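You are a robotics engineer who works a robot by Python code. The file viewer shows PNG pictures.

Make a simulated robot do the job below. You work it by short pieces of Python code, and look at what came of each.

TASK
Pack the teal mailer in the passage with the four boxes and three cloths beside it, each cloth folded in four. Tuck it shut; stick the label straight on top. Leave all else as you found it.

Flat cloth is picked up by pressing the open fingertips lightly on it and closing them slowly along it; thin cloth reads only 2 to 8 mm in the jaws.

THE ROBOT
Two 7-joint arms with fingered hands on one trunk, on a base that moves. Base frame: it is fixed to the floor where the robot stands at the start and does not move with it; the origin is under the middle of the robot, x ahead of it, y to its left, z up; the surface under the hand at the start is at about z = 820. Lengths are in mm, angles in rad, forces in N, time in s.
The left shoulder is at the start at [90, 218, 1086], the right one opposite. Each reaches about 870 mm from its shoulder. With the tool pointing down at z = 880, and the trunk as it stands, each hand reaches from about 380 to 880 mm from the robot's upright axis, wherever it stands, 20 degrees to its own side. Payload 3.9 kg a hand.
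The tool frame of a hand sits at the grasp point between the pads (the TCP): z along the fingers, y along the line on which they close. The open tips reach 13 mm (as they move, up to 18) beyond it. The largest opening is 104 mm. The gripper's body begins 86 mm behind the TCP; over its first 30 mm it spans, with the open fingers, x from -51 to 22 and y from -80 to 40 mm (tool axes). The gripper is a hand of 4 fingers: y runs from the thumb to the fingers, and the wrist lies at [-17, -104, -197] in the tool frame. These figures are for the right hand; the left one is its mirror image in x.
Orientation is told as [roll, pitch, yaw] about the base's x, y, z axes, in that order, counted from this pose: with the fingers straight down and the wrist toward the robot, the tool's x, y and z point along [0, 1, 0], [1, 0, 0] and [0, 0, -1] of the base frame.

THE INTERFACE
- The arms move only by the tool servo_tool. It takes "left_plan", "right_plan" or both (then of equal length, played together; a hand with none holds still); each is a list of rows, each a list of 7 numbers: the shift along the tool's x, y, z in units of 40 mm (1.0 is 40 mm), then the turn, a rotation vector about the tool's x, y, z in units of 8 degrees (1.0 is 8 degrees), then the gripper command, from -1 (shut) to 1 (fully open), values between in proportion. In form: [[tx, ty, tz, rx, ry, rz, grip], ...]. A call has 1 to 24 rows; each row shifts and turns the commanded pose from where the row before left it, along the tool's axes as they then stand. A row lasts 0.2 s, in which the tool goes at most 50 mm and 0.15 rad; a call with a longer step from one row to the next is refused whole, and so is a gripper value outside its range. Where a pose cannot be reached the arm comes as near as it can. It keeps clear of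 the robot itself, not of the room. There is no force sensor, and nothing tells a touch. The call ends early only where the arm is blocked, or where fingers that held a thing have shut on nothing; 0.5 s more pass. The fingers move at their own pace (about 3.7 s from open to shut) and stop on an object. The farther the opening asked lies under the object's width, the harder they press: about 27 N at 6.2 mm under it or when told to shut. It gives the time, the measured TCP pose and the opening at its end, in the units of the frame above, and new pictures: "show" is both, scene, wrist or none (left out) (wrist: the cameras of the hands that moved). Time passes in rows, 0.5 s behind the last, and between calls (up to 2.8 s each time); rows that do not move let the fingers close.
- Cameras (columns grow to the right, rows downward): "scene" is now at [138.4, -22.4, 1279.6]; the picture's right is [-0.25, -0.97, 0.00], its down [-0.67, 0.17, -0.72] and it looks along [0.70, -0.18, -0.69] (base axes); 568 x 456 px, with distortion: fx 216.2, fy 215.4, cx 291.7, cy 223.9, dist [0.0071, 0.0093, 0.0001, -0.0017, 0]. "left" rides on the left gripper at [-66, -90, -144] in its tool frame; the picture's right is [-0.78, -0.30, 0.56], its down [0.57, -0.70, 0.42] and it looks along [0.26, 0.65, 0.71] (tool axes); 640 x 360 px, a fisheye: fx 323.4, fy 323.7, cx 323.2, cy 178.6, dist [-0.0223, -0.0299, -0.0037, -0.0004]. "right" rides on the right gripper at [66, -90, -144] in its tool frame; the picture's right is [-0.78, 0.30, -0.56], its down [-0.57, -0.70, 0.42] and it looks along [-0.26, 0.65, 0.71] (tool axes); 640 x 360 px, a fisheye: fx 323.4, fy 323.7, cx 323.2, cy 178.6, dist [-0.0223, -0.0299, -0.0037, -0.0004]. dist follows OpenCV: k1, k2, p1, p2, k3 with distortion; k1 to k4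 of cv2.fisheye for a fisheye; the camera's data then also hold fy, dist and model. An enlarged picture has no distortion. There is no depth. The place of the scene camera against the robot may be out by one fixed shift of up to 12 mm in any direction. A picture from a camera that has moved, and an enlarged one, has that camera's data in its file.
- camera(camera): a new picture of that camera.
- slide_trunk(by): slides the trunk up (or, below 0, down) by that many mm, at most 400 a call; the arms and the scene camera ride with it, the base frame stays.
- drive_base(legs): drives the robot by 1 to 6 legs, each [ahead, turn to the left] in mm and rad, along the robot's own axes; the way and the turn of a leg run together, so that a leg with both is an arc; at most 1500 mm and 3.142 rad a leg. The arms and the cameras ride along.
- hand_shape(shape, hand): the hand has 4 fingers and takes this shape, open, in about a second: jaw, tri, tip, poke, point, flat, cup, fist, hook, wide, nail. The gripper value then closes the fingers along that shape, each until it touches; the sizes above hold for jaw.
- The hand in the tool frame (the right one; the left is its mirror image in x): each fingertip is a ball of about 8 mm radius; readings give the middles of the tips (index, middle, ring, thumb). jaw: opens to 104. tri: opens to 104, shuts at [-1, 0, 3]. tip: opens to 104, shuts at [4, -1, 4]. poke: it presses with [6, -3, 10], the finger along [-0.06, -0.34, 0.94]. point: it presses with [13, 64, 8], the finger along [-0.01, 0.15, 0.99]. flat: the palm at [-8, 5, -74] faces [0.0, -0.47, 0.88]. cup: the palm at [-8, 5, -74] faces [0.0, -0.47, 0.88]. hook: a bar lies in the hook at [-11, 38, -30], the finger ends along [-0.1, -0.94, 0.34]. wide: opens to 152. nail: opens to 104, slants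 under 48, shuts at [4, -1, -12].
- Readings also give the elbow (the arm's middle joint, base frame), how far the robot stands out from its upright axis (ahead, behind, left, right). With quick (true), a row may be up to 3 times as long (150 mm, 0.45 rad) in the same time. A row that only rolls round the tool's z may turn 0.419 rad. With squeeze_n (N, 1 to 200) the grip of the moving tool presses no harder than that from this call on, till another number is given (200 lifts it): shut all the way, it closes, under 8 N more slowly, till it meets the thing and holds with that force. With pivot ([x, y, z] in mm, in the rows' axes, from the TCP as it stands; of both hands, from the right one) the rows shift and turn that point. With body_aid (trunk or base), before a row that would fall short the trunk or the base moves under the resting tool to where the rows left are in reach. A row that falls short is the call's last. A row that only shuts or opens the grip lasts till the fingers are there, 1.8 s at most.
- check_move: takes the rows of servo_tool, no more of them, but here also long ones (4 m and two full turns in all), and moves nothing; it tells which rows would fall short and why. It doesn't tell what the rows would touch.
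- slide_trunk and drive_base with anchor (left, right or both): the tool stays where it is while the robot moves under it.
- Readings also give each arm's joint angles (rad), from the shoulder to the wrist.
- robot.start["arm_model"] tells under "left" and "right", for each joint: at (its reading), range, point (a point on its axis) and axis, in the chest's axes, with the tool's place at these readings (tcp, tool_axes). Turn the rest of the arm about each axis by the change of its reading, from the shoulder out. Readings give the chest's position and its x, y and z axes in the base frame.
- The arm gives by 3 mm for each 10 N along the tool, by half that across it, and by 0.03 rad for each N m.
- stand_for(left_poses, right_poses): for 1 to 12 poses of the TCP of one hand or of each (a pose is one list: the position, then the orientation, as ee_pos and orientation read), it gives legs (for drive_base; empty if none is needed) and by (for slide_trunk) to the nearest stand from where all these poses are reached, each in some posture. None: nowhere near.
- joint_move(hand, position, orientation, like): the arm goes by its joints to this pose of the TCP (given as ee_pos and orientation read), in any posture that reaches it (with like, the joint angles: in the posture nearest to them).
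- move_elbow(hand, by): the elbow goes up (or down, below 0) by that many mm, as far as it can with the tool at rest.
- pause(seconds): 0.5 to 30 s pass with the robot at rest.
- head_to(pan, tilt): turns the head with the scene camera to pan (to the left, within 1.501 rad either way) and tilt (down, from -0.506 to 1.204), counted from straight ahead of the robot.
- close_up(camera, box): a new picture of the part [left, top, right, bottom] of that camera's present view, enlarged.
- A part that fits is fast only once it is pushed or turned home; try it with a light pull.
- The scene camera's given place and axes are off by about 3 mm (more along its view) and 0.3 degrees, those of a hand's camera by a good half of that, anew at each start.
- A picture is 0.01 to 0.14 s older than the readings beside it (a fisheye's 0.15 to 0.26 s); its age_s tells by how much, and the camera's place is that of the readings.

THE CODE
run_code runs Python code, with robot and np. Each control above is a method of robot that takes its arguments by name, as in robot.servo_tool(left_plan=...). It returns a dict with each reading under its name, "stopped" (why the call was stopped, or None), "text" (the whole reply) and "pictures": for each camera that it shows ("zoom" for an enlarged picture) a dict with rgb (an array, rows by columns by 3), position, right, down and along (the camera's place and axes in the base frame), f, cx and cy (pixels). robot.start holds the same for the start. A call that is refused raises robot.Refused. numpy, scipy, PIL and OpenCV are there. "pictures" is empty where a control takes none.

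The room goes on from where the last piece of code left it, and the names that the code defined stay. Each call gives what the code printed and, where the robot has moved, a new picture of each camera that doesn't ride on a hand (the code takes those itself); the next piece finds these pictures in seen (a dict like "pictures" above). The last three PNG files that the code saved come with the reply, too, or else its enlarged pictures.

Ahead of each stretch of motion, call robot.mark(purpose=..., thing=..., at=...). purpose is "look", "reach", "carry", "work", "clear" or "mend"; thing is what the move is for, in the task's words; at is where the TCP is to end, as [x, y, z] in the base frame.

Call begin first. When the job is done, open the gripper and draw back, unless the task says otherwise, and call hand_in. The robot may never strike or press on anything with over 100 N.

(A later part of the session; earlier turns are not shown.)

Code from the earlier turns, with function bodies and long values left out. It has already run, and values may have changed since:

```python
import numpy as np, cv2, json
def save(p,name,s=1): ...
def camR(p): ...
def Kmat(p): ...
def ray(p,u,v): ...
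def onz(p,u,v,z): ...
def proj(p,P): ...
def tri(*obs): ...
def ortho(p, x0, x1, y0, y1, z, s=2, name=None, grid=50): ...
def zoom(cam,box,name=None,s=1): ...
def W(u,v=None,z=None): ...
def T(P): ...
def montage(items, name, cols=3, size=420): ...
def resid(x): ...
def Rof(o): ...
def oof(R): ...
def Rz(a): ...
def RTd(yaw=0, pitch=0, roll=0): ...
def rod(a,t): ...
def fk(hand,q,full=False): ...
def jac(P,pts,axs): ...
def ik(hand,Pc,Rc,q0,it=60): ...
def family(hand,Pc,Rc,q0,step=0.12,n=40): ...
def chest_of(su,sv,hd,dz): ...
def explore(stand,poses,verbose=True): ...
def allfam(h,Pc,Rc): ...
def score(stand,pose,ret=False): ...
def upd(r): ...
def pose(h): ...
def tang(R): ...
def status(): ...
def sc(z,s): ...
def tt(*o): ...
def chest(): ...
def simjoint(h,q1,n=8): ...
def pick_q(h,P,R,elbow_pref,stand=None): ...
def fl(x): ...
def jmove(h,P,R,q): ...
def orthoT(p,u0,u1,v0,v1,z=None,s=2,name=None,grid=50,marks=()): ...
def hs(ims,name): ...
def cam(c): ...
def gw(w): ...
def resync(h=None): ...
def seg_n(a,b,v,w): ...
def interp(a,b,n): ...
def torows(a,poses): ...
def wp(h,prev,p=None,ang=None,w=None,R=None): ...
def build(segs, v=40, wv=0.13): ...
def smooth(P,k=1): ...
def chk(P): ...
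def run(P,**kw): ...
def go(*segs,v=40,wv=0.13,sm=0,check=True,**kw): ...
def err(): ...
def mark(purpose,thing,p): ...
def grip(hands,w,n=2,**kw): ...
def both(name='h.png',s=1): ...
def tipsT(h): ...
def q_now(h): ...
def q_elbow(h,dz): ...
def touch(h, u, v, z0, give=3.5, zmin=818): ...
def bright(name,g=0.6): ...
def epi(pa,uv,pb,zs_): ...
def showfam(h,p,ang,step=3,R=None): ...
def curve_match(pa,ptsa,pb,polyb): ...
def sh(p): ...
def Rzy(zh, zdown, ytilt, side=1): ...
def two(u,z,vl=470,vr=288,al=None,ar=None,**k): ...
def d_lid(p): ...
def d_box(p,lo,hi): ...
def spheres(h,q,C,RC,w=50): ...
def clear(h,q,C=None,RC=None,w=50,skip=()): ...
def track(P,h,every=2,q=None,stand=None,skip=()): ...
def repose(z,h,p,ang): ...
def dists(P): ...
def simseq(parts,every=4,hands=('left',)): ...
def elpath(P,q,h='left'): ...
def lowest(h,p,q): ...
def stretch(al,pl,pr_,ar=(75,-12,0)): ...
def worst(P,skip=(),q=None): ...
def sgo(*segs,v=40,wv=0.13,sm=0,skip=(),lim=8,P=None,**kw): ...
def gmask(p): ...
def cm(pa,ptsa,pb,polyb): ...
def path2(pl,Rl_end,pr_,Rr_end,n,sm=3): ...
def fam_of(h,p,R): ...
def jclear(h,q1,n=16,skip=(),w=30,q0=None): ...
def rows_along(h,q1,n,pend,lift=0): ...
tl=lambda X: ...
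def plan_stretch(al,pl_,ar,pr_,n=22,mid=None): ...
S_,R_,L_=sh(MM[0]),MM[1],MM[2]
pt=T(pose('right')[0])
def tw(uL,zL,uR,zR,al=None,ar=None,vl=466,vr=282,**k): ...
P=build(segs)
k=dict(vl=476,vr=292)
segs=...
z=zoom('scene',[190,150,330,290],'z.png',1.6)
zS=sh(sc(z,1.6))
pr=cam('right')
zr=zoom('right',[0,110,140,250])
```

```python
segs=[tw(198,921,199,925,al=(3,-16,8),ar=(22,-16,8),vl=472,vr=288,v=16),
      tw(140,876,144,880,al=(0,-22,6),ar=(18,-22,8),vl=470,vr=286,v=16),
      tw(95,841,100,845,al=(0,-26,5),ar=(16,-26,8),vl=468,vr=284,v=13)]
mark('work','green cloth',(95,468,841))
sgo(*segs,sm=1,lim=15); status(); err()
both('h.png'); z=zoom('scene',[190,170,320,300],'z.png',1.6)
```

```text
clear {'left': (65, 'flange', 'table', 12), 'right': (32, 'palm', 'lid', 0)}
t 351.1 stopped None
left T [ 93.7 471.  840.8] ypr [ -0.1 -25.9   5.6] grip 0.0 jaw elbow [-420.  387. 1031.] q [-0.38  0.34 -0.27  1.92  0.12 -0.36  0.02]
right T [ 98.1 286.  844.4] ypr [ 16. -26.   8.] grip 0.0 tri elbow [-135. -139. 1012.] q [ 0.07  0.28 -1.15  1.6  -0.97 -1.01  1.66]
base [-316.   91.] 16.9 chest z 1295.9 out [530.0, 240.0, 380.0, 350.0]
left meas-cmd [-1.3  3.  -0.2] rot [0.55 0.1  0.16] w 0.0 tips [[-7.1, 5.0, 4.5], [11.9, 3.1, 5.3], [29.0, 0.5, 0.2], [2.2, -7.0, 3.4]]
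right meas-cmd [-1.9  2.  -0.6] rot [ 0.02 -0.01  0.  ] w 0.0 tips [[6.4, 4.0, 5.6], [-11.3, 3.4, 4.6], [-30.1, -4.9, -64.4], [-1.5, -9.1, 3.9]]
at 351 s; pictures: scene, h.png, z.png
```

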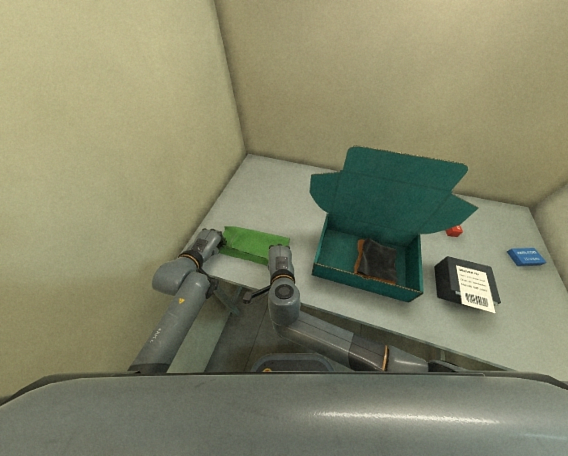

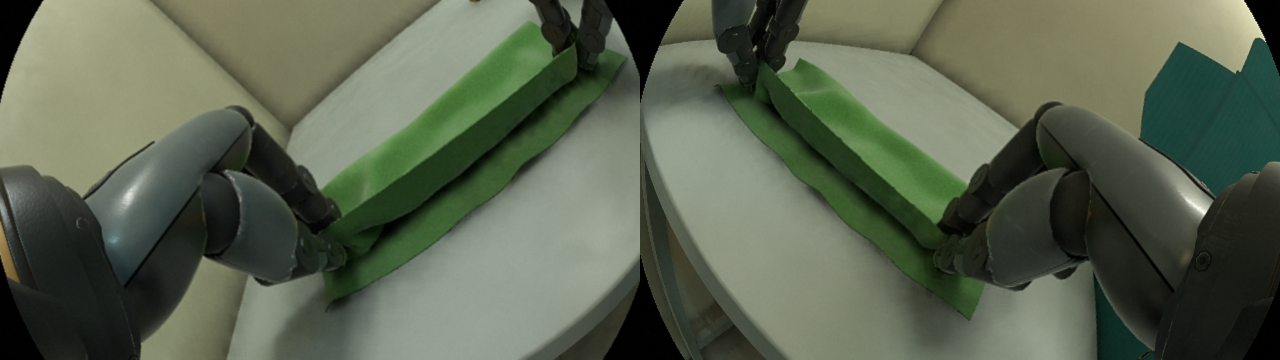

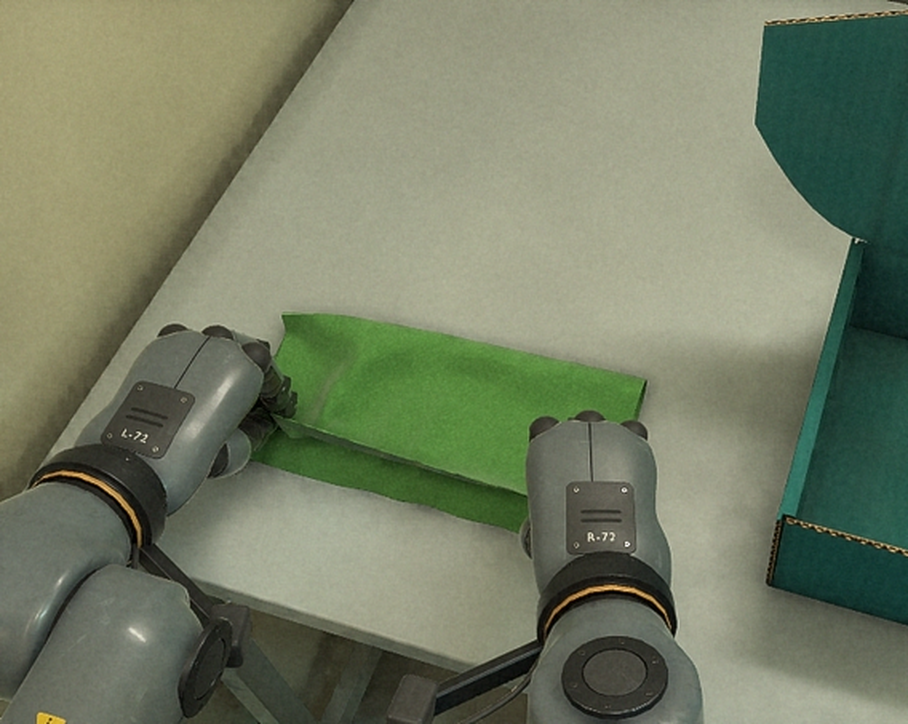

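```python
zS=sh(sc(z,1.6)); pr=cam('right'); pl=cam('left')
print('D',tt((pl,328,310),(pr,77,86)),'A',tt((pl,626,58),(pr,331,320)))
print('foldL',tt((zS,283,314),(pr,159,60)),'foldR',tt((zS,647,381),(pl,531,21)))
print('top edge',tt((pl,575,43),(pr,305,228)))
S_=zS; tl=lambda X:''
cm(pl,[(400,190),(450,150),(500,108),(550,66)],pr,[(118,60),(150,90),(200,138),(250,185),(302,232)])
cm(pl,[(400,272),(480,210),(550,148),(600,92)],pr,[(77,86),(110,128),(160,178),(215,228),(280,282),(331,320)]);
```

```text
D (array([ 58.5, 479.7, 832.7]), [2.3, 2.3]) A (array([ 79.8, 252.6, 814.1]), [2.9, 2.9])
foldL (array([162.8, 500. , 844.1]), [1.4, 1.4]) foldR (array([190.4, 258. , 825.6]), [4.3, 4.3])
top edge (array([ 84. , 296. , 848.6]), [4.6, 4.6])
(400, 190) [749. 557. 444.] tool  0.1
(450, 150) [409. 380. 649.] tool  0.0
(500, 108) [260. 308. 739.] tool  0.1
(550, 66) [120. 299. 825.] tool  2.7
(400, 272) [-194.  324. 1064.] tool  0.1
(480, 210) [-429.  384. 1277.] tool  0.9
(550, 148) [ 12. 369. 875.] tool  2.2
(600, 92) [ -2. 358. 888.] tool  2.1
at 351 s; pictures: none, as the robot has not moved
```

```python
print('D',T(onz(pl,328,310,824)).round(0),T(onz(pr,77,86,824)).round(0),'A',T(onz(pr,331,320,823)).round(0),T(onz(pl,626,58,823)).round(0))
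print('near edge',[T(onz(zS,*q,823)).round(0) for q in [(255,460),(340,488),(430,507),(520,533)]])
print('fold',[T(onz(zS,*q,832)).round(0) for q in [(283,314),(400,325),(520,352),(647,381)]])
print('top edge',[T(onz(zS,*q,857)).round(0) for q in [(278,415),(400,456),(525,494)]])
```

```text
D [ 65. 486. 824.] [ 72. 499. 824.] A [ 74. 254. 823.] [ 66. 266. 823.]
near edge [array([ 71., 477., 823.]), array([ 69., 418., 823.]), array([ 73., 361., 823.]), array([ 73., 303., 823.])]
fold [array([170., 506., 832.]), array([185., 428., 832.]), array([188., 345., 832.]), array([190., 260., 832.])]
top edge [array([ 89., 460., 857.]), array([ 84., 379., 857.]), array([ 82., 300., 857.])]
at 351 s; pictures: none, as the robot has not moved
```

```python
mark('clear','green cloth',(50,490,935))
sgo(dict(left=dict(p=(93,469,843),w=14),right=dict(p=(98,284,847),w=14),n=2),
   dict(left=dict(p=(88,469,848),w=30),right=dict(p=(93,284,852),w=30),n=3),dict(left={},right={},n=1))
segs=[dict(left=dict(p=(66,472,880)),right=dict(p=(72,284,885),w=44),n=2),
      dict(left=dict(p=(50,488,935),ang=(0,-20,0)),right=dict(p=(110,340,915),ang=(70,-8,0),w=52))]
P=build(segs,v=30); smooth(P,1); track(P,'left',4); track(P,'right',4)
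```

```text
clear {'left': (66, 'flange', 'table', 0), 'right': (61, 'flange', 'mailerF', 0)}
l 0  tcp [ 77 470 864] wr [-103  470  996] el [-440  392 1041] m 0.49 j 4 q4 2.0 (73, 'barrel', 'wallL')
l 4  tcp [ 60 478 901] wr [-115  484 1039] el [-457  420 1060] m 0.34 j 4 q4 2.2 (59, 'barrel', 'wallL')
l 8  tcp [ 52 486 928] wr [-115  501 1075] el [-461  452 1077] m 0.25 j 4 q4 2.3 (43, 'barrel', 'wallL')
l 9  tcp [ 50 488 935] wr [-115  505 1084] el [-462  459 1082] m 0.24 j 4 q4 2.3 (38, 'barrel', 'wallL')
worst (38, 'barrel', 'wallL', 9)
r 0  tcp [ 83 284 868] wr [-77 193 996] el [-145 -143 1011] m 0.69 j 2 q4 1.7 (73, 'palm', 'mailerL')
r 4  tcp [ 86 305 896] wr [ -30  184 1044] el [ -97 -154 1023] m 0.65 j 4 q4 1.9 (88, 'flange', 'mailerL')
r 8  tcp [105 333 911] wr [  59  201 1085] el [   7 -143 1076] m 0.62 j 4 q4 1.9 (99, 'fore', 'mailerF')
r 9  tcp [110 340 915] wr [  81  211 1095] el [  31 -135 1096] m 0.65 j 4 q4 1.9 (109, 'fore', 'mailerF')
worst (73, 'palm', 'mailerL', 0)
at 353 s; pictures: scene
```

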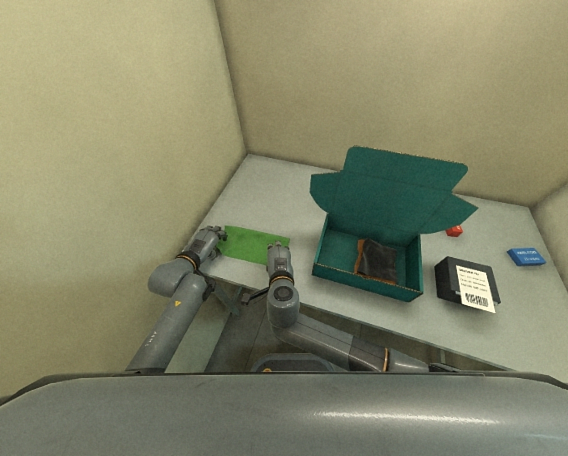

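```python
sgo(P=P,lim=20); status(); err()
z=zoom('scene',[205,205,305,285]); zS=sh(z); pr=cam('right'); pl=cam('left')
zl=zoom('left',[370,60,640,290])
a=orthoT(zS,0,260,200,560,z=825,s=2.2); b=orthoT(zl,0,260,200,560,z=825,s=2.2)
hs([a,b],'o.png'); both('h.png')
```

```text
clear {'left': (38, 'barrel', 'wallL', 9), 'right': (73, 'palm', 'mailerL', 0)}
t 355.8 stopped None
left T [ 48.3 490.1 934.8] ypr [ -0.1 -20.    0.5] grip 30.0 jaw elbow [-464.  459. 1084.] q [-0.48  0.66 -0.15  2.28  0.39 -0.63  0.15]
right T [108.9 342.2 915.7] ypr [70.1 -7.7  0.2] grip 51.1 tri elbow [  31. -132. 1096.] q [ 0.65  0.5  -1.21  1.86  0.38 -0.87  0.57]
base [-316.   91.] 16.9 chest z 1296.4 out [530.0, 240.0, 470.0, 380.0]
left meas-cmd [-1.7  2.1 -0.2] rot [0.48 0.   0.07] w 30.0 tips [[-9.5, 21.6, 3.9], [11.5, 22.9, 4.2], [31.4, 23.0, -0.1], [-0.2, -23.4, 2.8]]
right meas-cmd [-1.1  2.2  0.7] rot [-0.24  0.27  0.11] w 51.1 tips [[10.5, 34.4, 4.2], [-11.2, 33.0, 4.3], [-29.6, -6.9, -54.2], [-0.5, -34.7, 3.4]]
at 356 s; pictures: scene, o.png, h.png
```

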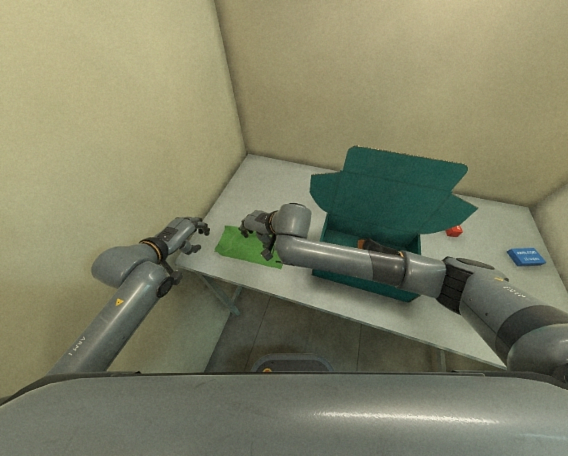

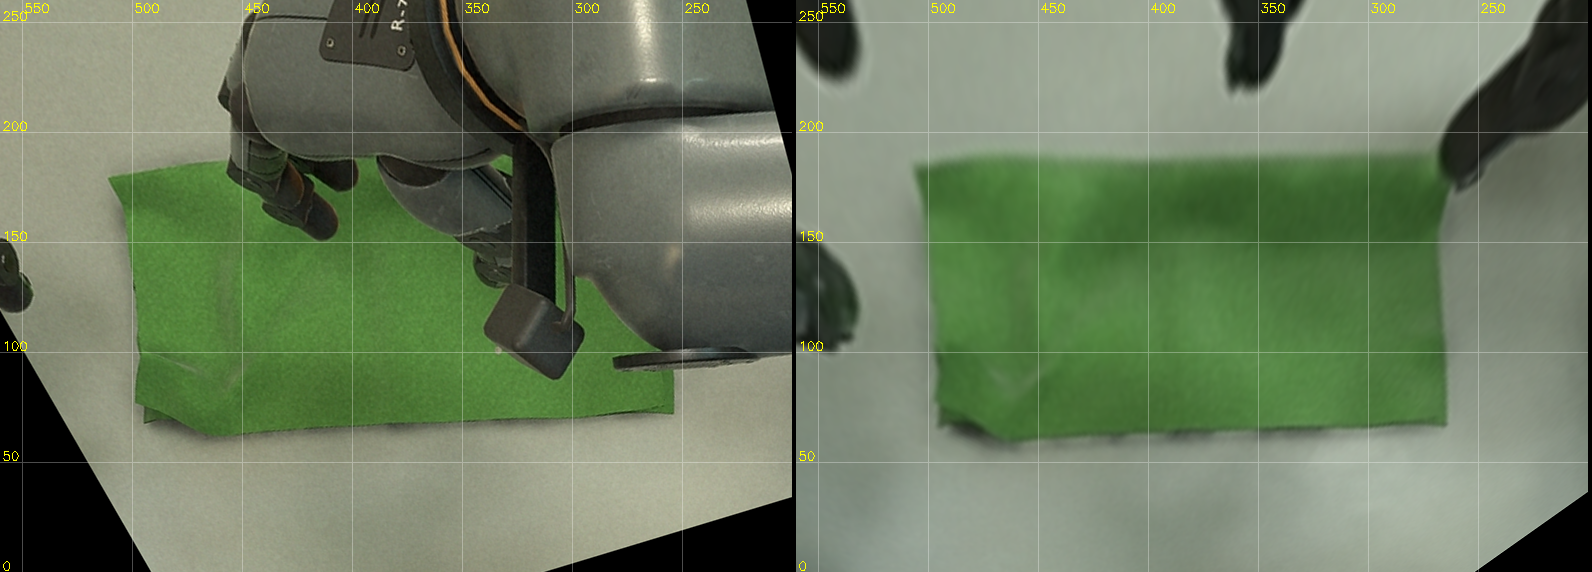

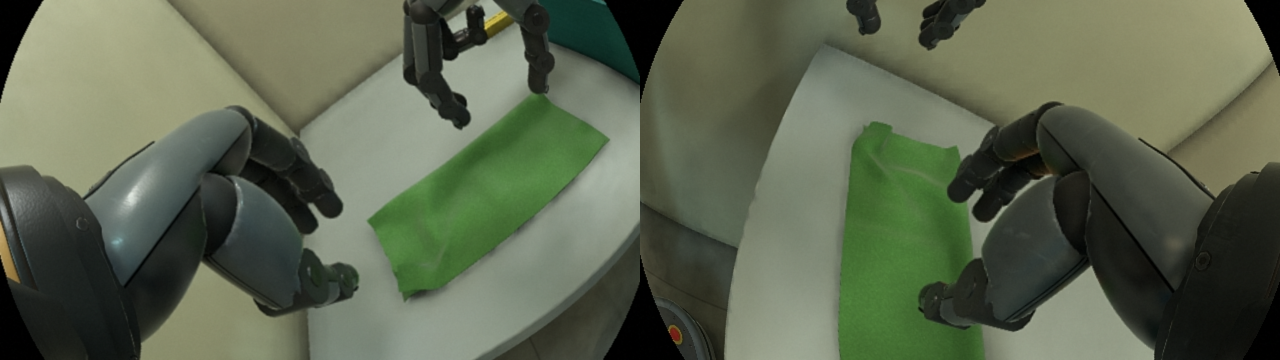

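```python
mark('reach','green cloth',(129,376,832))
sgo(dict(right=dict(p=(129,376,856),ang=(90,0,0),w=56)),v=25)
touch('right',129,376,833,give=3.8); err()
grip('right',0,n=3,squeeze_n=14); status(); err()
MM=montage([('scene',258,245,30),('right',280,250,90),('left',440,190,80)],'m.png',3,600)
```

```text
clear {'right': (86, 'barrel', 'lid', 2)}
z 833 give 1.5
z 830.7 give 4.3
left meas-cmd [-2.7  1.7  0.1] rot [ 0.54 -0.05  0.09] w 30.0 tips [[-9.5, 21.6, 3.9], [11.5, 22.9, 4.2], [31.4, 23.0, -0.1], [-0.2, -23.4, 2.8]]
right meas-cmd [-1.4  3.   4.3] rot [ 0.11 -0.   -0.21] w 57.6 tips [[10.5, 36.9, 4.3], [-11.9, 34.9, 3.9], [-29.6, -6.9, -54.2], [0.3, -36.3, 3.2]]
t 363.6 stopped None
left T [ 47.7 489.5 935.6] ypr [ -0.1 -20.1   0.6] grip 30.0 jaw elbow [-464.  459. 1084.] q [-0.48  0.66 -0.15  2.28  0.39 -0.63  0.15]
right T [127.6 379.2 835.6] ypr [89.9 -0.1 -0.1] grip 0.0 tri elbow [  64.  -52. 1134.] q [ 0.92  0.32 -1.38  1.4   0.96 -0.66  0.03]
base [-316.   91.] 16.9 chest z 1296.4 out [560.0, 240.0, 470.0, 310.0]
left meas-cmd [-2.3  1.5  0.6] rot [ 0.54 -0.05  0.09] w 30.0 tips [[-9.5, 21.6, 3.9], [11.5, 22.9, 4.2], [31.4, 23.0, -0.1], [-0.2, -23.4, 2.8]]
right meas-cmd [-1.4  3.2  4.9] rot [ 0.11 -0.11 -0.09] w 0.0 tips [[7.0, 3.0, 3.6], [-11.8, 2.1, 4.5], [-30.3, -7.2, -62.0], [0.1, -11.8, 3.9]]
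at 364 s; pictures: scene, m.png
```

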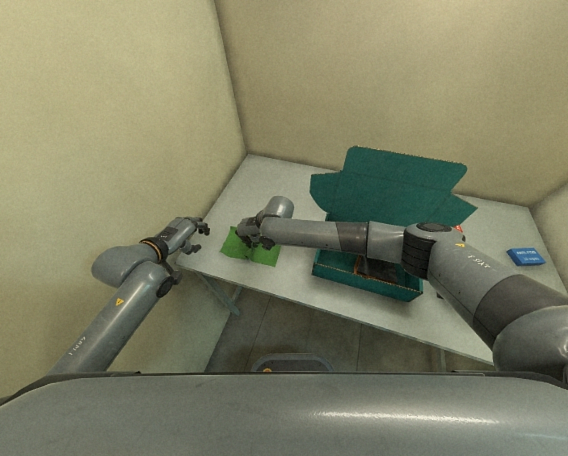

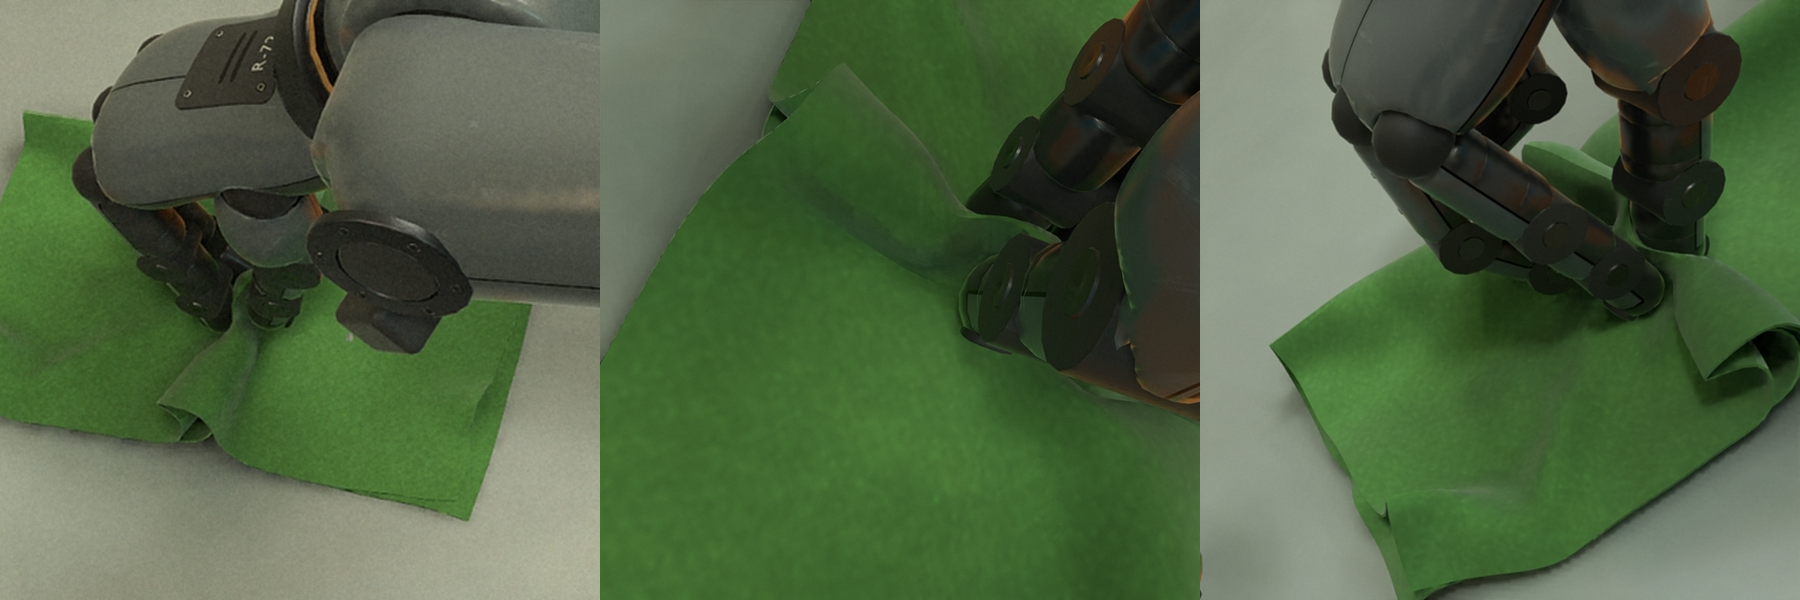

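```python
mark('work','green cloth',(135,370,985))
sgo(dict(right=dict(p=(129,376,880)),v=12)); err()
MM=montage([('scene',258,243,30),('right',270,250,90),('left',440,170,90)],'m.png',3,600); bright('m.png',0.75)
```

```text
clear {'right': (75, 'palm', 'table', 0)}
left meas-cmd [-1.8  2.   0.3] rot [0.48 0.   0.19] w 30.0 tips [[-9.5, 21.6, 3.9], [11.5, 22.9, 4.2], [31.4, 23.0, -0.1], [-0.2, -23.4, 2.8]]
right meas-cmd [-1.6  2.1  0.1] rot [-0.11  0.11 -0.21] w 0.0 tips [[7.0, 3.0, 3.6], [-10.9, 2.2, 5.2], [-30.5, -4.4, -64.0], [0.1, -11.8, 3.9]]
at 365 s; pictures: scene, m.png
```

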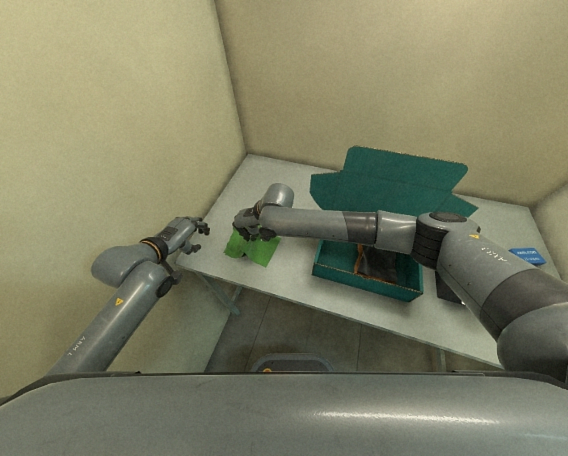

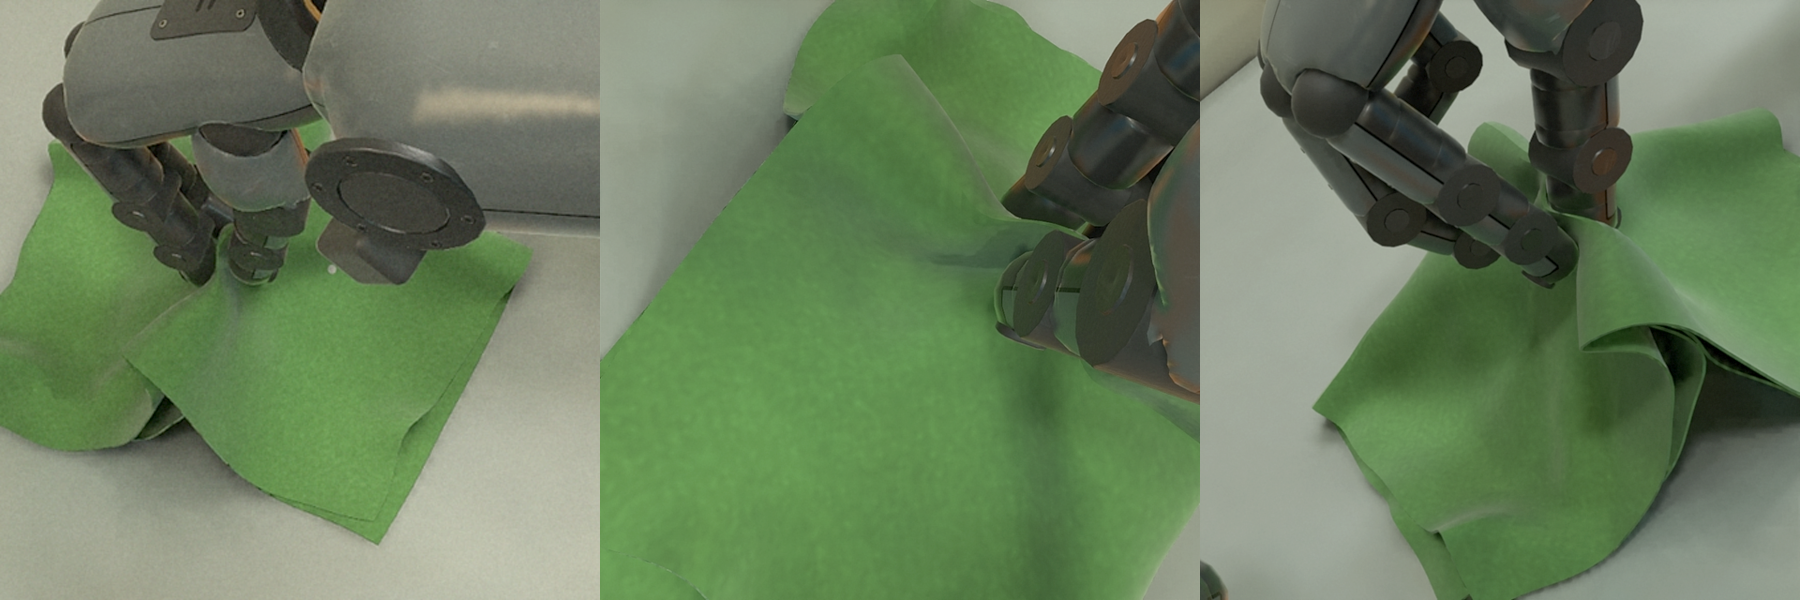

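```python
sgo(dict(right=dict(p=(140,360,985),ang=(88,0,0)),v=20)); err()
MM=montage([('scene',258,232,32),('right',260,260,100),('left',460,110,105)],'m.png',3,600); bright('m.png',0.75)
```

```text
clear {'right': (87, 'barrel', 'lid', 0)}
left meas-cmd [-1.8  1.9  0.2] rot [0.48 0.   0.07] w 30.0 tips [[-9.5, 21.6, 3.9], [11.5, 22.9, 4.2], [31.4, 23.0, -0.1], [-0.2, -23.4, 2.8]]
right meas-cmd [-1.1  1.3  0.3] rot [ 0.    0.11 -0.1 ] w 0.0 tips [[7.0, 3.0, 3.6], [-10.9, 2.2, 5.2], [-30.5, -4.4, -64.0], [0.1, -11.8, 3.9]]
at 368 s; pictures: scene, m.png
```

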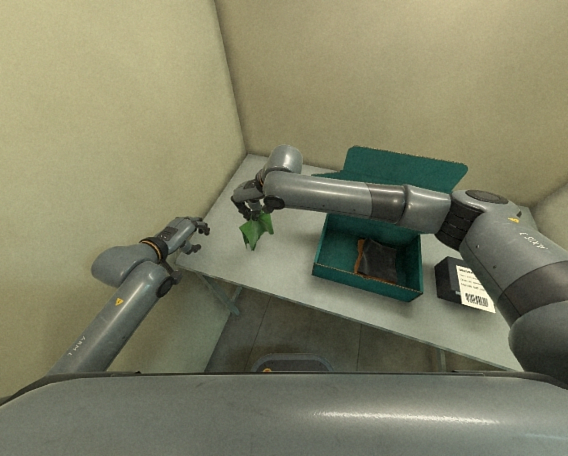

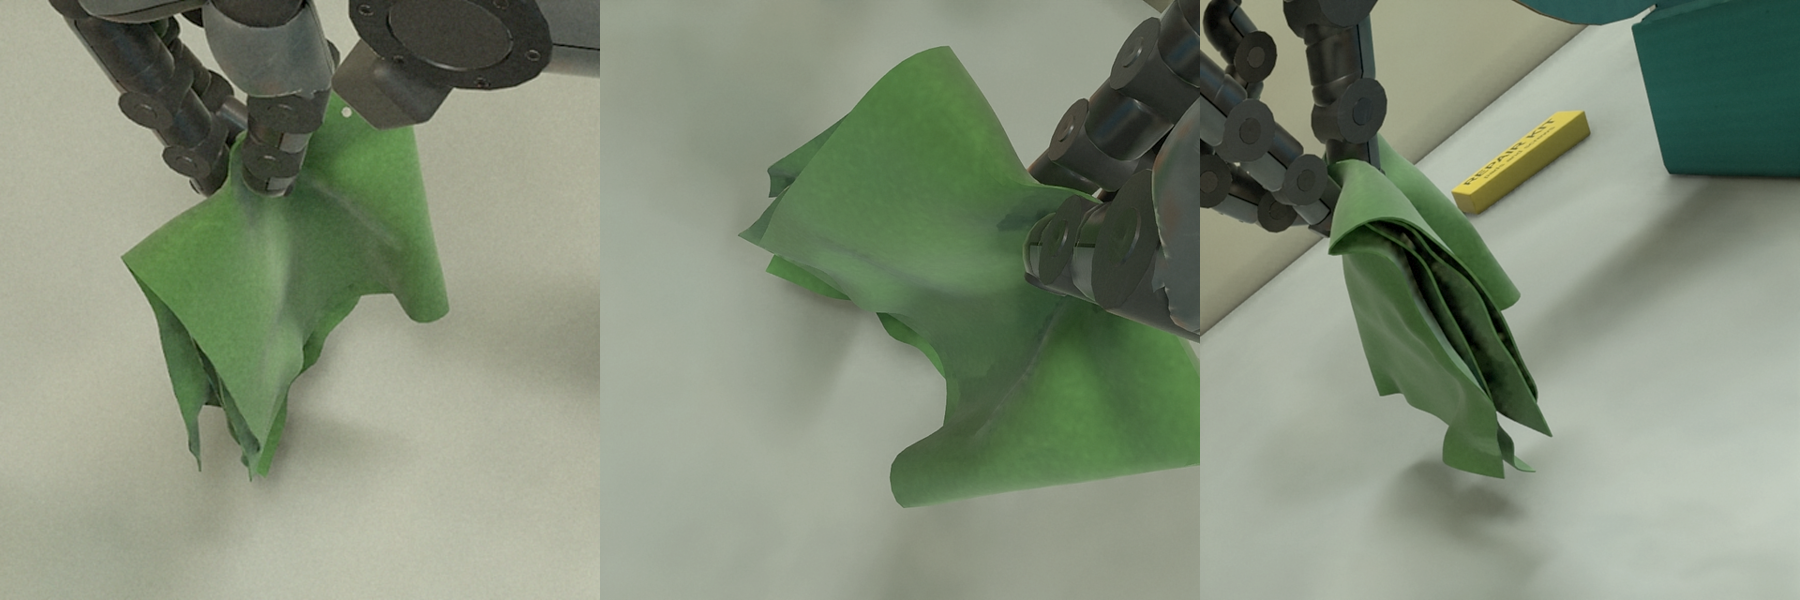

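```python
S_,R_,L_=sh(MM[0]),MM[1],MM[2]
print('ridge near',tt((S_,122,258),(R_,946,46),(L_,1330,254)))
print('corner left half',tt((S_,201,471),(R_,770,196),(L_,1504,478)))
print('corner top right half',tt((S_,251,481),(R_,738,235)), 'inner',tt((S_,265,473),(R_,767,270),(L_,1552,436)))
print('fold bottom right half',tt((S_,440,320),(R_,903,505),(L_,1517,302)))
print('fold bottom left half',tt((S_,215,405),(L_,1380,394)))
print('tcp',T(pose('right')[0]).round(0))
zm=zoom('scene',[305,215,430,305]); orthoT(sh(zm),60,320,-180,180,z=850,s=2.5,name='o.png');
```

```text
ridge near (array([ 95.5, 382.3, 974.8]), [2.6, 1.8, 1.2])
corner left half (array([ 84.7, 370.9, 865.9]), [2.1, 1.8, 0.9])
corner top right half (array([ 80.8, 348.3, 882.7]), [0.7, 0.7]) inner (array([ 93.9, 349.4, 863.1]), [1.5, 1.2, 2.0])
fold bottom right half (array([164.3, 308. , 873.7]), [3.0, 3.5, 0.8])
fold bottom left half (array([105.7, 377.2, 901.8]), [14.9, 14.9])
tcp [139. 361. 985.]
at 368 s; pictures: o.png
```

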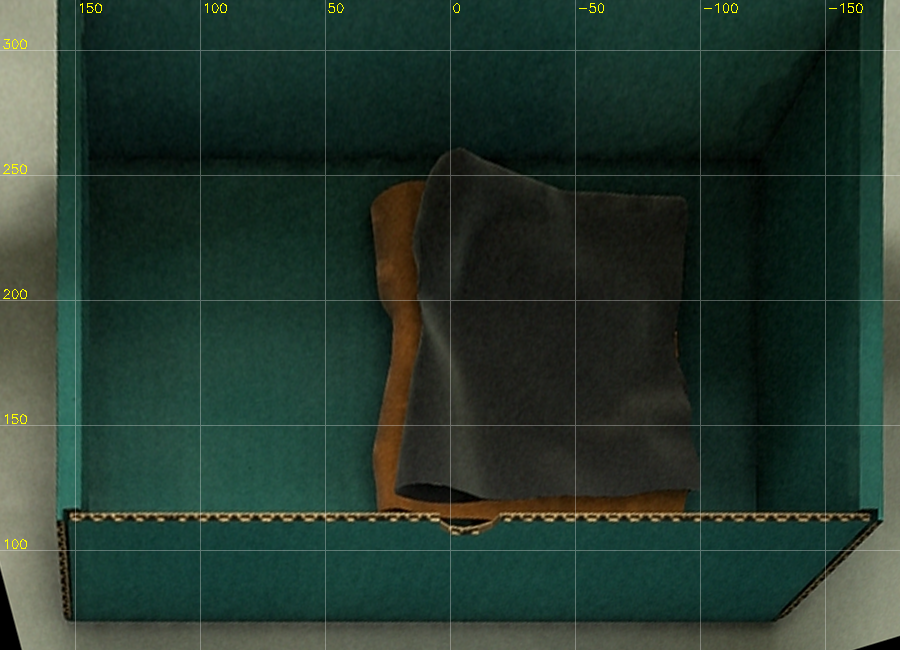

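```python
R_=lambda p,**k: dict(right=dict(p=p,**{a:b for a,b in k.items() if a in('ang','w','R')}),**{a:b for a,b in k.items() if a in('v','n')})
segs=[R_((165,290,1056),ang=(90,0,0),v=32),R_((182,70,1064),v=34),R_((186,-60,1050),ang=(95,0,0),v=28),R_((187,-90,1018),v=20),R_((187,-110,990),v=14)]
P=build(segs); smooth(P,2); track(P,'right',4); print(chk(P))
```

```text
r 0  tcp [ 146  342 1003] wr [ 160  238 1199] el [ 103 -110 1201] m 0.68 j 4 q4 1.8 (103, 'barrel', 'lid')
r 4  tcp [ 167  258 1056] wr [ 184  153 1253] el [  97 -188 1235] m 0.47 j 4 q4 2.0 (60, 'barrel', 'lid')
r 8  tcp [ 177  133 1062] wr [ 194   28 1258] el [  42 -290 1273] m 0.28 j 4 q4 2.2 (52, 'flange', 'lid')
r 12  tcp [ 184   18 1058] wr [ 204  -86 1255] el [ -25 -343 1331] m 0.27 j 4 q4 2.2 (43, 'barrel', 'lid')
r 16  tcp [ 186  -69 1039] wr [ 212 -172 1235] el [ -59 -353 1367] m 0.38 j 4 q4 2.1 (37, 'flange', 'lid')
r 20  tcp [ 187 -103  999] wr [ 213 -206 1196] el [ -60 -355 1360] m 0.45 j 4 q4 2.1 (39, 'flange', 'lid')
r 21  tcp [ 187 -110  990] wr [ 213 -213 1187] el [ -60 -355 1357] m 0.47 j 4 q4 2.0 (39, 'flange', 'lid')
worst (37, 'barrel', 'lid', 14)
every row is in reach
at 368 s; pictures: scene
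```

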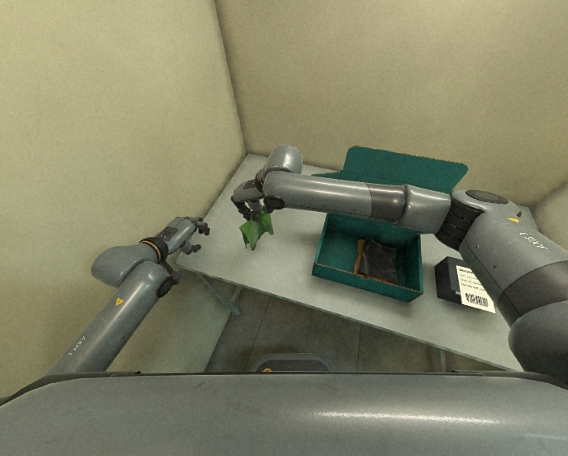

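```python
segs=[R_((165,290,1056),ang=(90,0,0),v=32),R_((182,70,1064),v=34),R_((186,-50,1050),ang=(95,0,0),v=28),R_((187,-78,1016),v=20),R_((187,-96,990),v=14)]
mark('carry','green cloth',(187,8,874))
sgo(*segs,sm=2,lim=20); status(); err()
MM=montage([('scene',380,250,42),('right',260,260,100)],'m.png',2,700); bright('m.png',0.75)
```

```text
clear {'right': (34, 'barrel', 'lid', 15)}
t 372.5 stopped None
left T [ 48.3 489.8 935.2] ypr [ -0.1 -20.    0.5] grip 30.0 jaw elbow [-464.  459. 1084.] q [-0.48  0.66 -0.15  2.28  0.39 -0.63  0.15]
right T [185.2 -94.6 989.8] ypr [95.1  0.1  0.4] grip 0.0 tri elbow [ -56. -355. 1349.] q [ 0.41  1.77 -0.73  2.07  2.26 -0.86 -1.23]
base [-316.   91.] 16.9 chest z 1296.8 out [520.0, 240.0, 470.0, 580.0]
left meas-cmd [-1.7  1.8  0.2] rot [0.48 0.   0.07] w 30.0 tips [[-9.5, 21.6, 3.9], [11.5, 22.9, 4.2], [31.4, 23.0, -0.1], [-0.2, -23.4, 2.8]]
right meas-cmd [-1.8  1.4 -0.2] rot [-0.15  0.39  0.12] w 0.0 tips [[7.0, 3.0, 3.6], [-10.9, 2.2, 5.2], [-30.5, -4.4, -64.0], [0.1, -11.8, 3.9]]
at 373 s; pictures: scene, m.png
```

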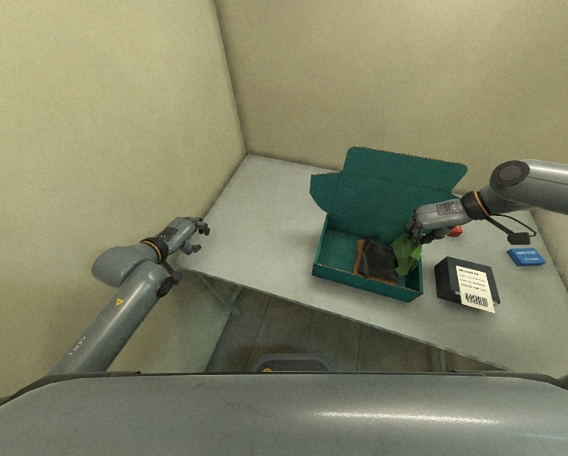

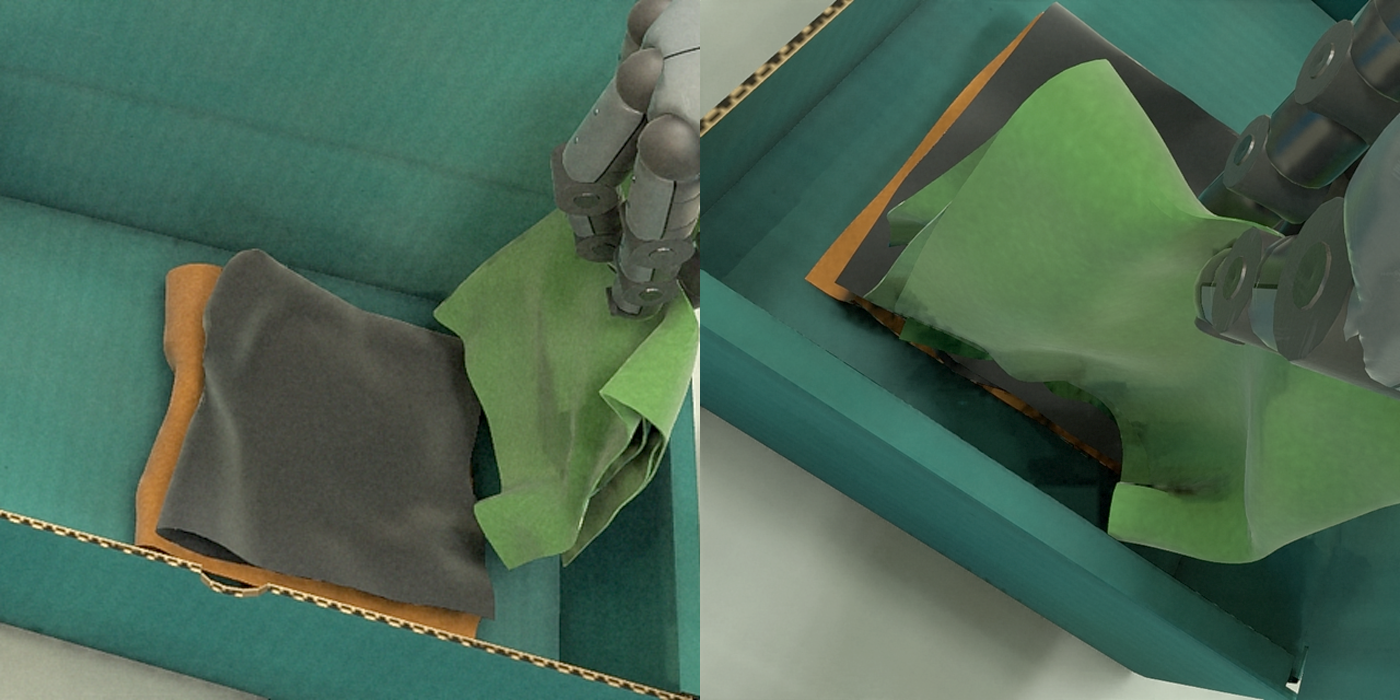

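```python
S_,Rc_=sh(MM[0]),MM[1]; pt=T(pose('right')[0])
for nm,uv in [('far left',(434,310)),('near left',(510,569)),('near left2',(475,505)),('edge mid',(468,370))]:
    print(nm,[(T(onz(S_,*uv,z_)).round(0).tolist(),int(np.linalg.norm(T(onz(S_,*uv,z_))-pt))) for z_ in (860,875,890,905)])
print(tt((S_,510,569),(Rc_,888,213)),tt((S_,564,566),(Rc_,900,340)))
print('grey corners',tt((S_,494,618),(Rc_,836,283)),tt((S_,157,527),(Rc_,1055,3)))
```

```text
far left [([245.0, -71.0, 860.0], 144), ([234.0, -66.0, 875.0], 128), ([224.0, -61.0, 890.0], 112), ([213.0, -56.0, 905.0], 97)]
near left [([141.0, -101.0, 860.0], 137), ([133.0, -96.0, 875.0], 126), ([125.0, -90.0, 890.0], 116), ([117.0, -84.0, 905.0], 109)]
near left2 [([163.0, -89.0, 860.0], 131), ([154.0, -83.0, 875.0], 119), ([146.0, -78.0, 890.0], 108), ([137.0, -72.0, 905.0], 99)]
edge mid [([221.0, -85.0, 860.0], 134), ([211.0, -79.0, 875.0], 118), ([201.0, -74.0, 890.0], 103), ([191.0, -69.0, 905.0], 88)]
(array([126.1, -94.1, 882.9]), [2.7, 2.7]) (array([ 146.7, -117.1,  865.4]), [2.1, 2.1])
grey corners (array([ 127. , -104.4,  841.7]), [2.6, 2.6]) (array([121.8,  20.5, 850. ]), [3.3, 3.3])
at 373 s; pictures: none, as the robot has not moved
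```

```python
segs=[R_((187,-98,970),ang=(93,16,0),v=10),R_((187,-60,961),ang=(92,22,0),v=14),R_((187,-25,939),v=14),R_((187,0,909),v=14),R_((187,12,879),ang=(91,22,0),v=11)]
P=build(segs); smooth(P,1); track(P,'right',4)
sgo(P=P,lim=15); status(); err()
MM=montage([('scene',375,255,42),('right',260,260,100)],'m.png',2,700); bright('m.png',0.75)
```

```text
r 0  tcp [187 -97 983] wr [ 210 -181 1189] el [ -53 -355 1345] m 0.4 j 4 q4 2.1 (38, 'barrel', 'lid')
r 4  tcp [187 -73 964] wr [ 205 -103 1184] el [ -24 -344 1303] m 0.32 j 4 q4 2.2 (18, 'barrel', 'lid')
r 8  tcp [187 -26 938] wr [ 205  -48 1160] el [   4 -321 1257] m 0.36 j 4 q4 2.2 (17, 'barrel', 'lid')
r 12  tcp [187   4 899] wr [ 204  -19 1120] el [  17 -300 1222] m 0.45 j 4 q4 2.1 (17, 'barrel', 'lid')
r 14  tcp [187  12 879] wr [ 204  -11 1100] el [  20 -292 1208] m 0.49 j 4 q4 2.0 (17, 'barrel', 'lid')
worst (17, 'barrel', 'lid', 6)
clear {'right': (17, 'barrel', 'lid', 6)}
t 376.4 stopped None
left T [ 48.4 490.  935. ] ypr [  0.  -20.    0.5] grip 30.0 jaw elbow [-464.  459. 1084.] q [-0.48  0.66 -0.15  2.28  0.39 -0.63  0.15]
right T [185.5  14.4 878.1] ypr [91.3 21.9  0. ] grip 0.0 tri elbow [  22. -290. 1211.] q [ 0.62  1.18 -1.08  2.03  1.21 -1.05 -0.36]
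base [-316.   91.] 16.9 chest z 1296.3 out [520.0, 240.0, 470.0, 540.0]
left meas-cmd [-1.6  2.   0. ] rot [0.48 0.   0.19] w 30.0 tips [[-9.5, 21.6, 3.9], [11.5, 22.9, 4.2], [31.4, 23.0, -0.1], [-0.2, -23.4, 2.8]]
right meas-cmd [-1.5  2.4 -0.9] rot [0.11 0.   0.28] w 0.0 tips [[7.0, 3.0, 3.6], [-10.9, 2.2, 5.2], [-30.5, -4.4, -64.0], [0.1, -11.8, 3.9]]
at 376 s; pictures: scene, m.png
```

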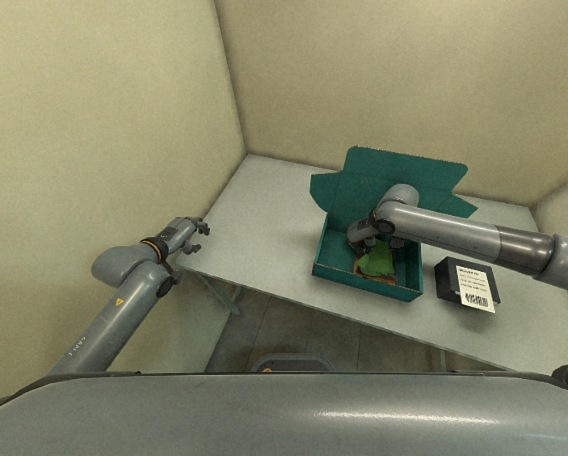

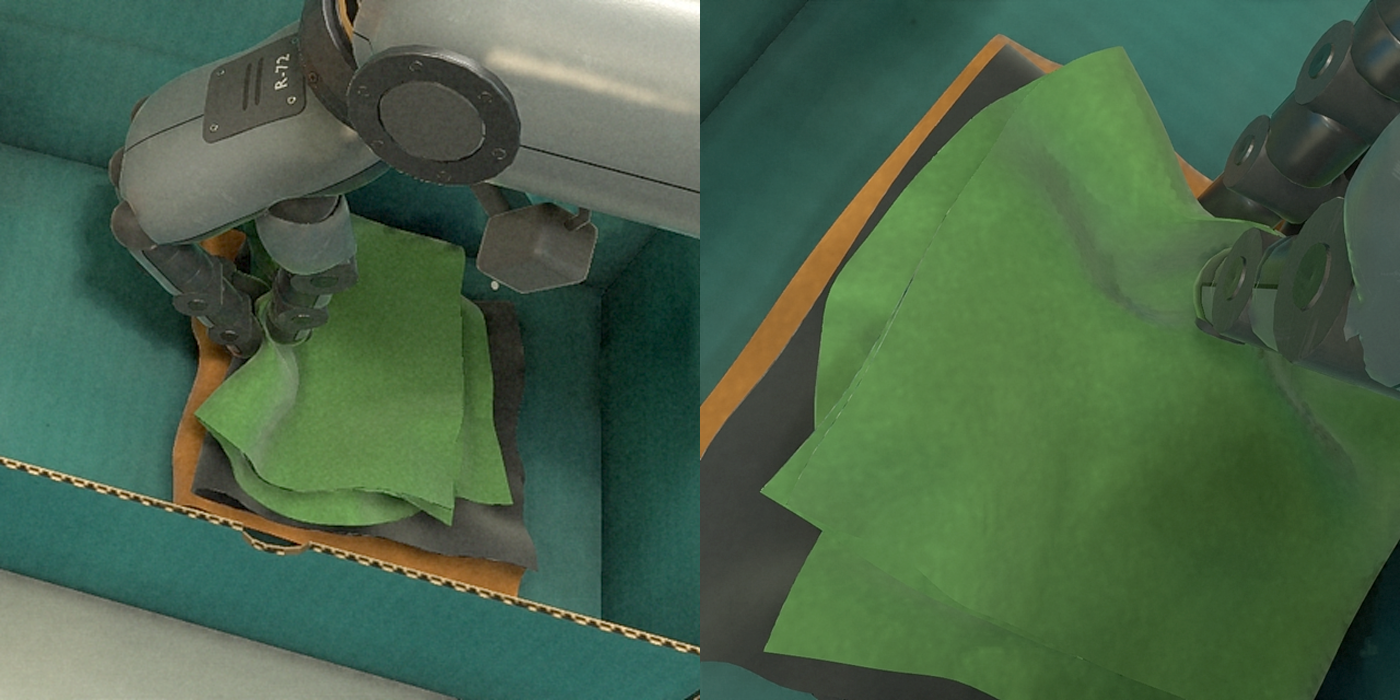

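```python
sgo(R_((186,4,870),v=6),lim=10)
mark('clear','green cloth',(170,10,990))
sgo(R_((186,6,871),w=16,n=2),R_((186,10,874),w=32,n=3),dict(right={},n=1),R_((183,20,915),ang=(90,15,0),v=18),R_((160,10,1000),ang=(80,0,0),v=30),lim=10)
status(); err()
MM=montage([('scene',375,258,42),('right',250,260,100)],'m.png',2,700); bright('m.png',0.75)
```

```text
clear {'right': (18, 'barrel', 'lid', 0)}
clear {'right': (18, 'barrel', 'lid', 0)}
t 380.5 stopped None
left T [ 48.9 490.  934.7] ypr [ -0.1 -20.    0.5] grip 30.0 jaw elbow [-464.  459. 1084.] q [-0.48  0.66 -0.15  2.28  0.39 -0.63  0.15]
right T [159.2  12.6 998.5] ypr [80.2  0.1  0.1] grip 31.7 tri elbow [ -43. -354. 1323.] q [ 0.44  1.68 -0.77  2.38  1.62 -0.62 -0.35]
base [-316.   91.] 16.9 chest z 1296.2 out [520.0, 240.0, 470.0, 580.0]
left meas-cmd [-1.1  2.  -0.3] rot [0.48 0.   0.07] w 30.0 tips [[-9.5, 21.6, 3.9], [11.5, 22.9, 4.2], [31.4, 23.0, -0.1], [-0.2, -23.4, 2.8]]
right meas-cmd [-0.8  2.6 -1.5] rot [-0.09  0.13  0.17] w 31.7 tips [[8.7, 23.7, 3.9], [-10.9, 24.4, 3.7], [-30.1, -6.7, -53.7], [0.0, -26.1, 2.6]]
at 381 s; pictures: scene, m.png
```

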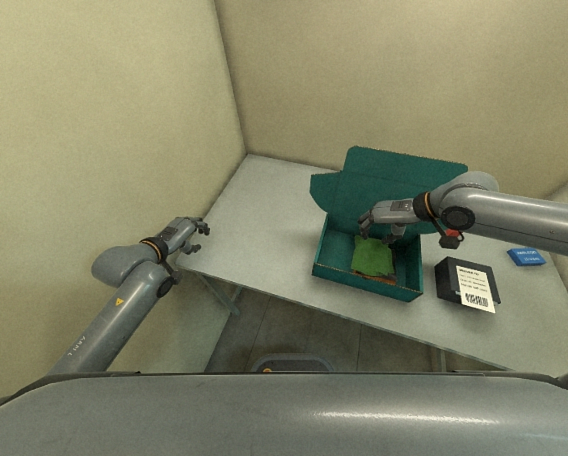

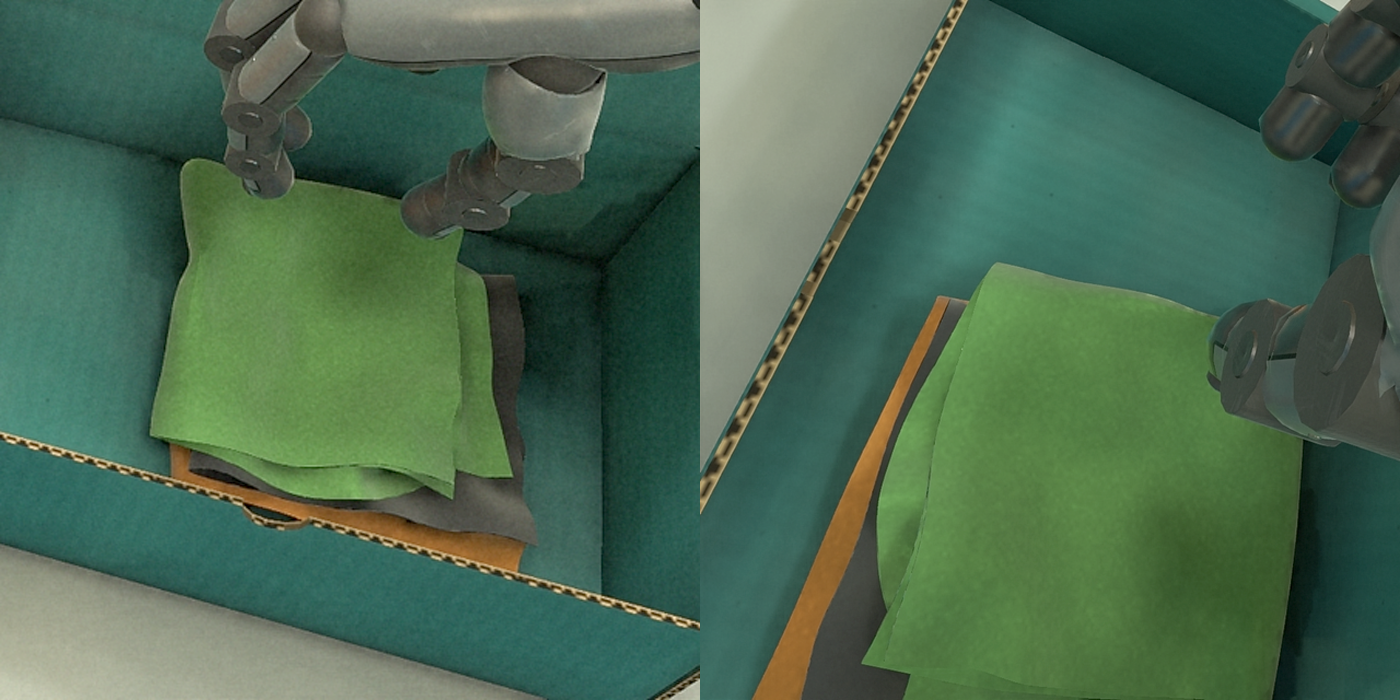

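```python
S_,Rc_=sh(MM[0]),MM[1]
print('green near-left',tt((S_,151,436),(Rc_,997,263)))
print('green near-right',tt((S_,453,498),(Rc_,862,662)))
print('orange near-left',tt((S_,172,445),(Rc_,937,297)))
zr=zoom('right',[130,150,400,360]); zs=sh(zoom('scene',[325,215,425,305]))
a=orthoT(zs,70,310,-160,160,z=862,s=2.4); b=orthoT(zr,70,310,-160,160,z=862,s=2.4); hs([a,b],'o.png'); bright('o.png',0.7)
```

```text
green near-left (array([132.1,  37.9, 841.4]), [1.9, 1.9])
green near-right (array([137.6, -72.7, 846.5]), [2.0, 2.0])
orange near-left (array([123.8,  25.8, 843.1]), [9.0, 9.0])
at 381 s; pictures: o.png
```

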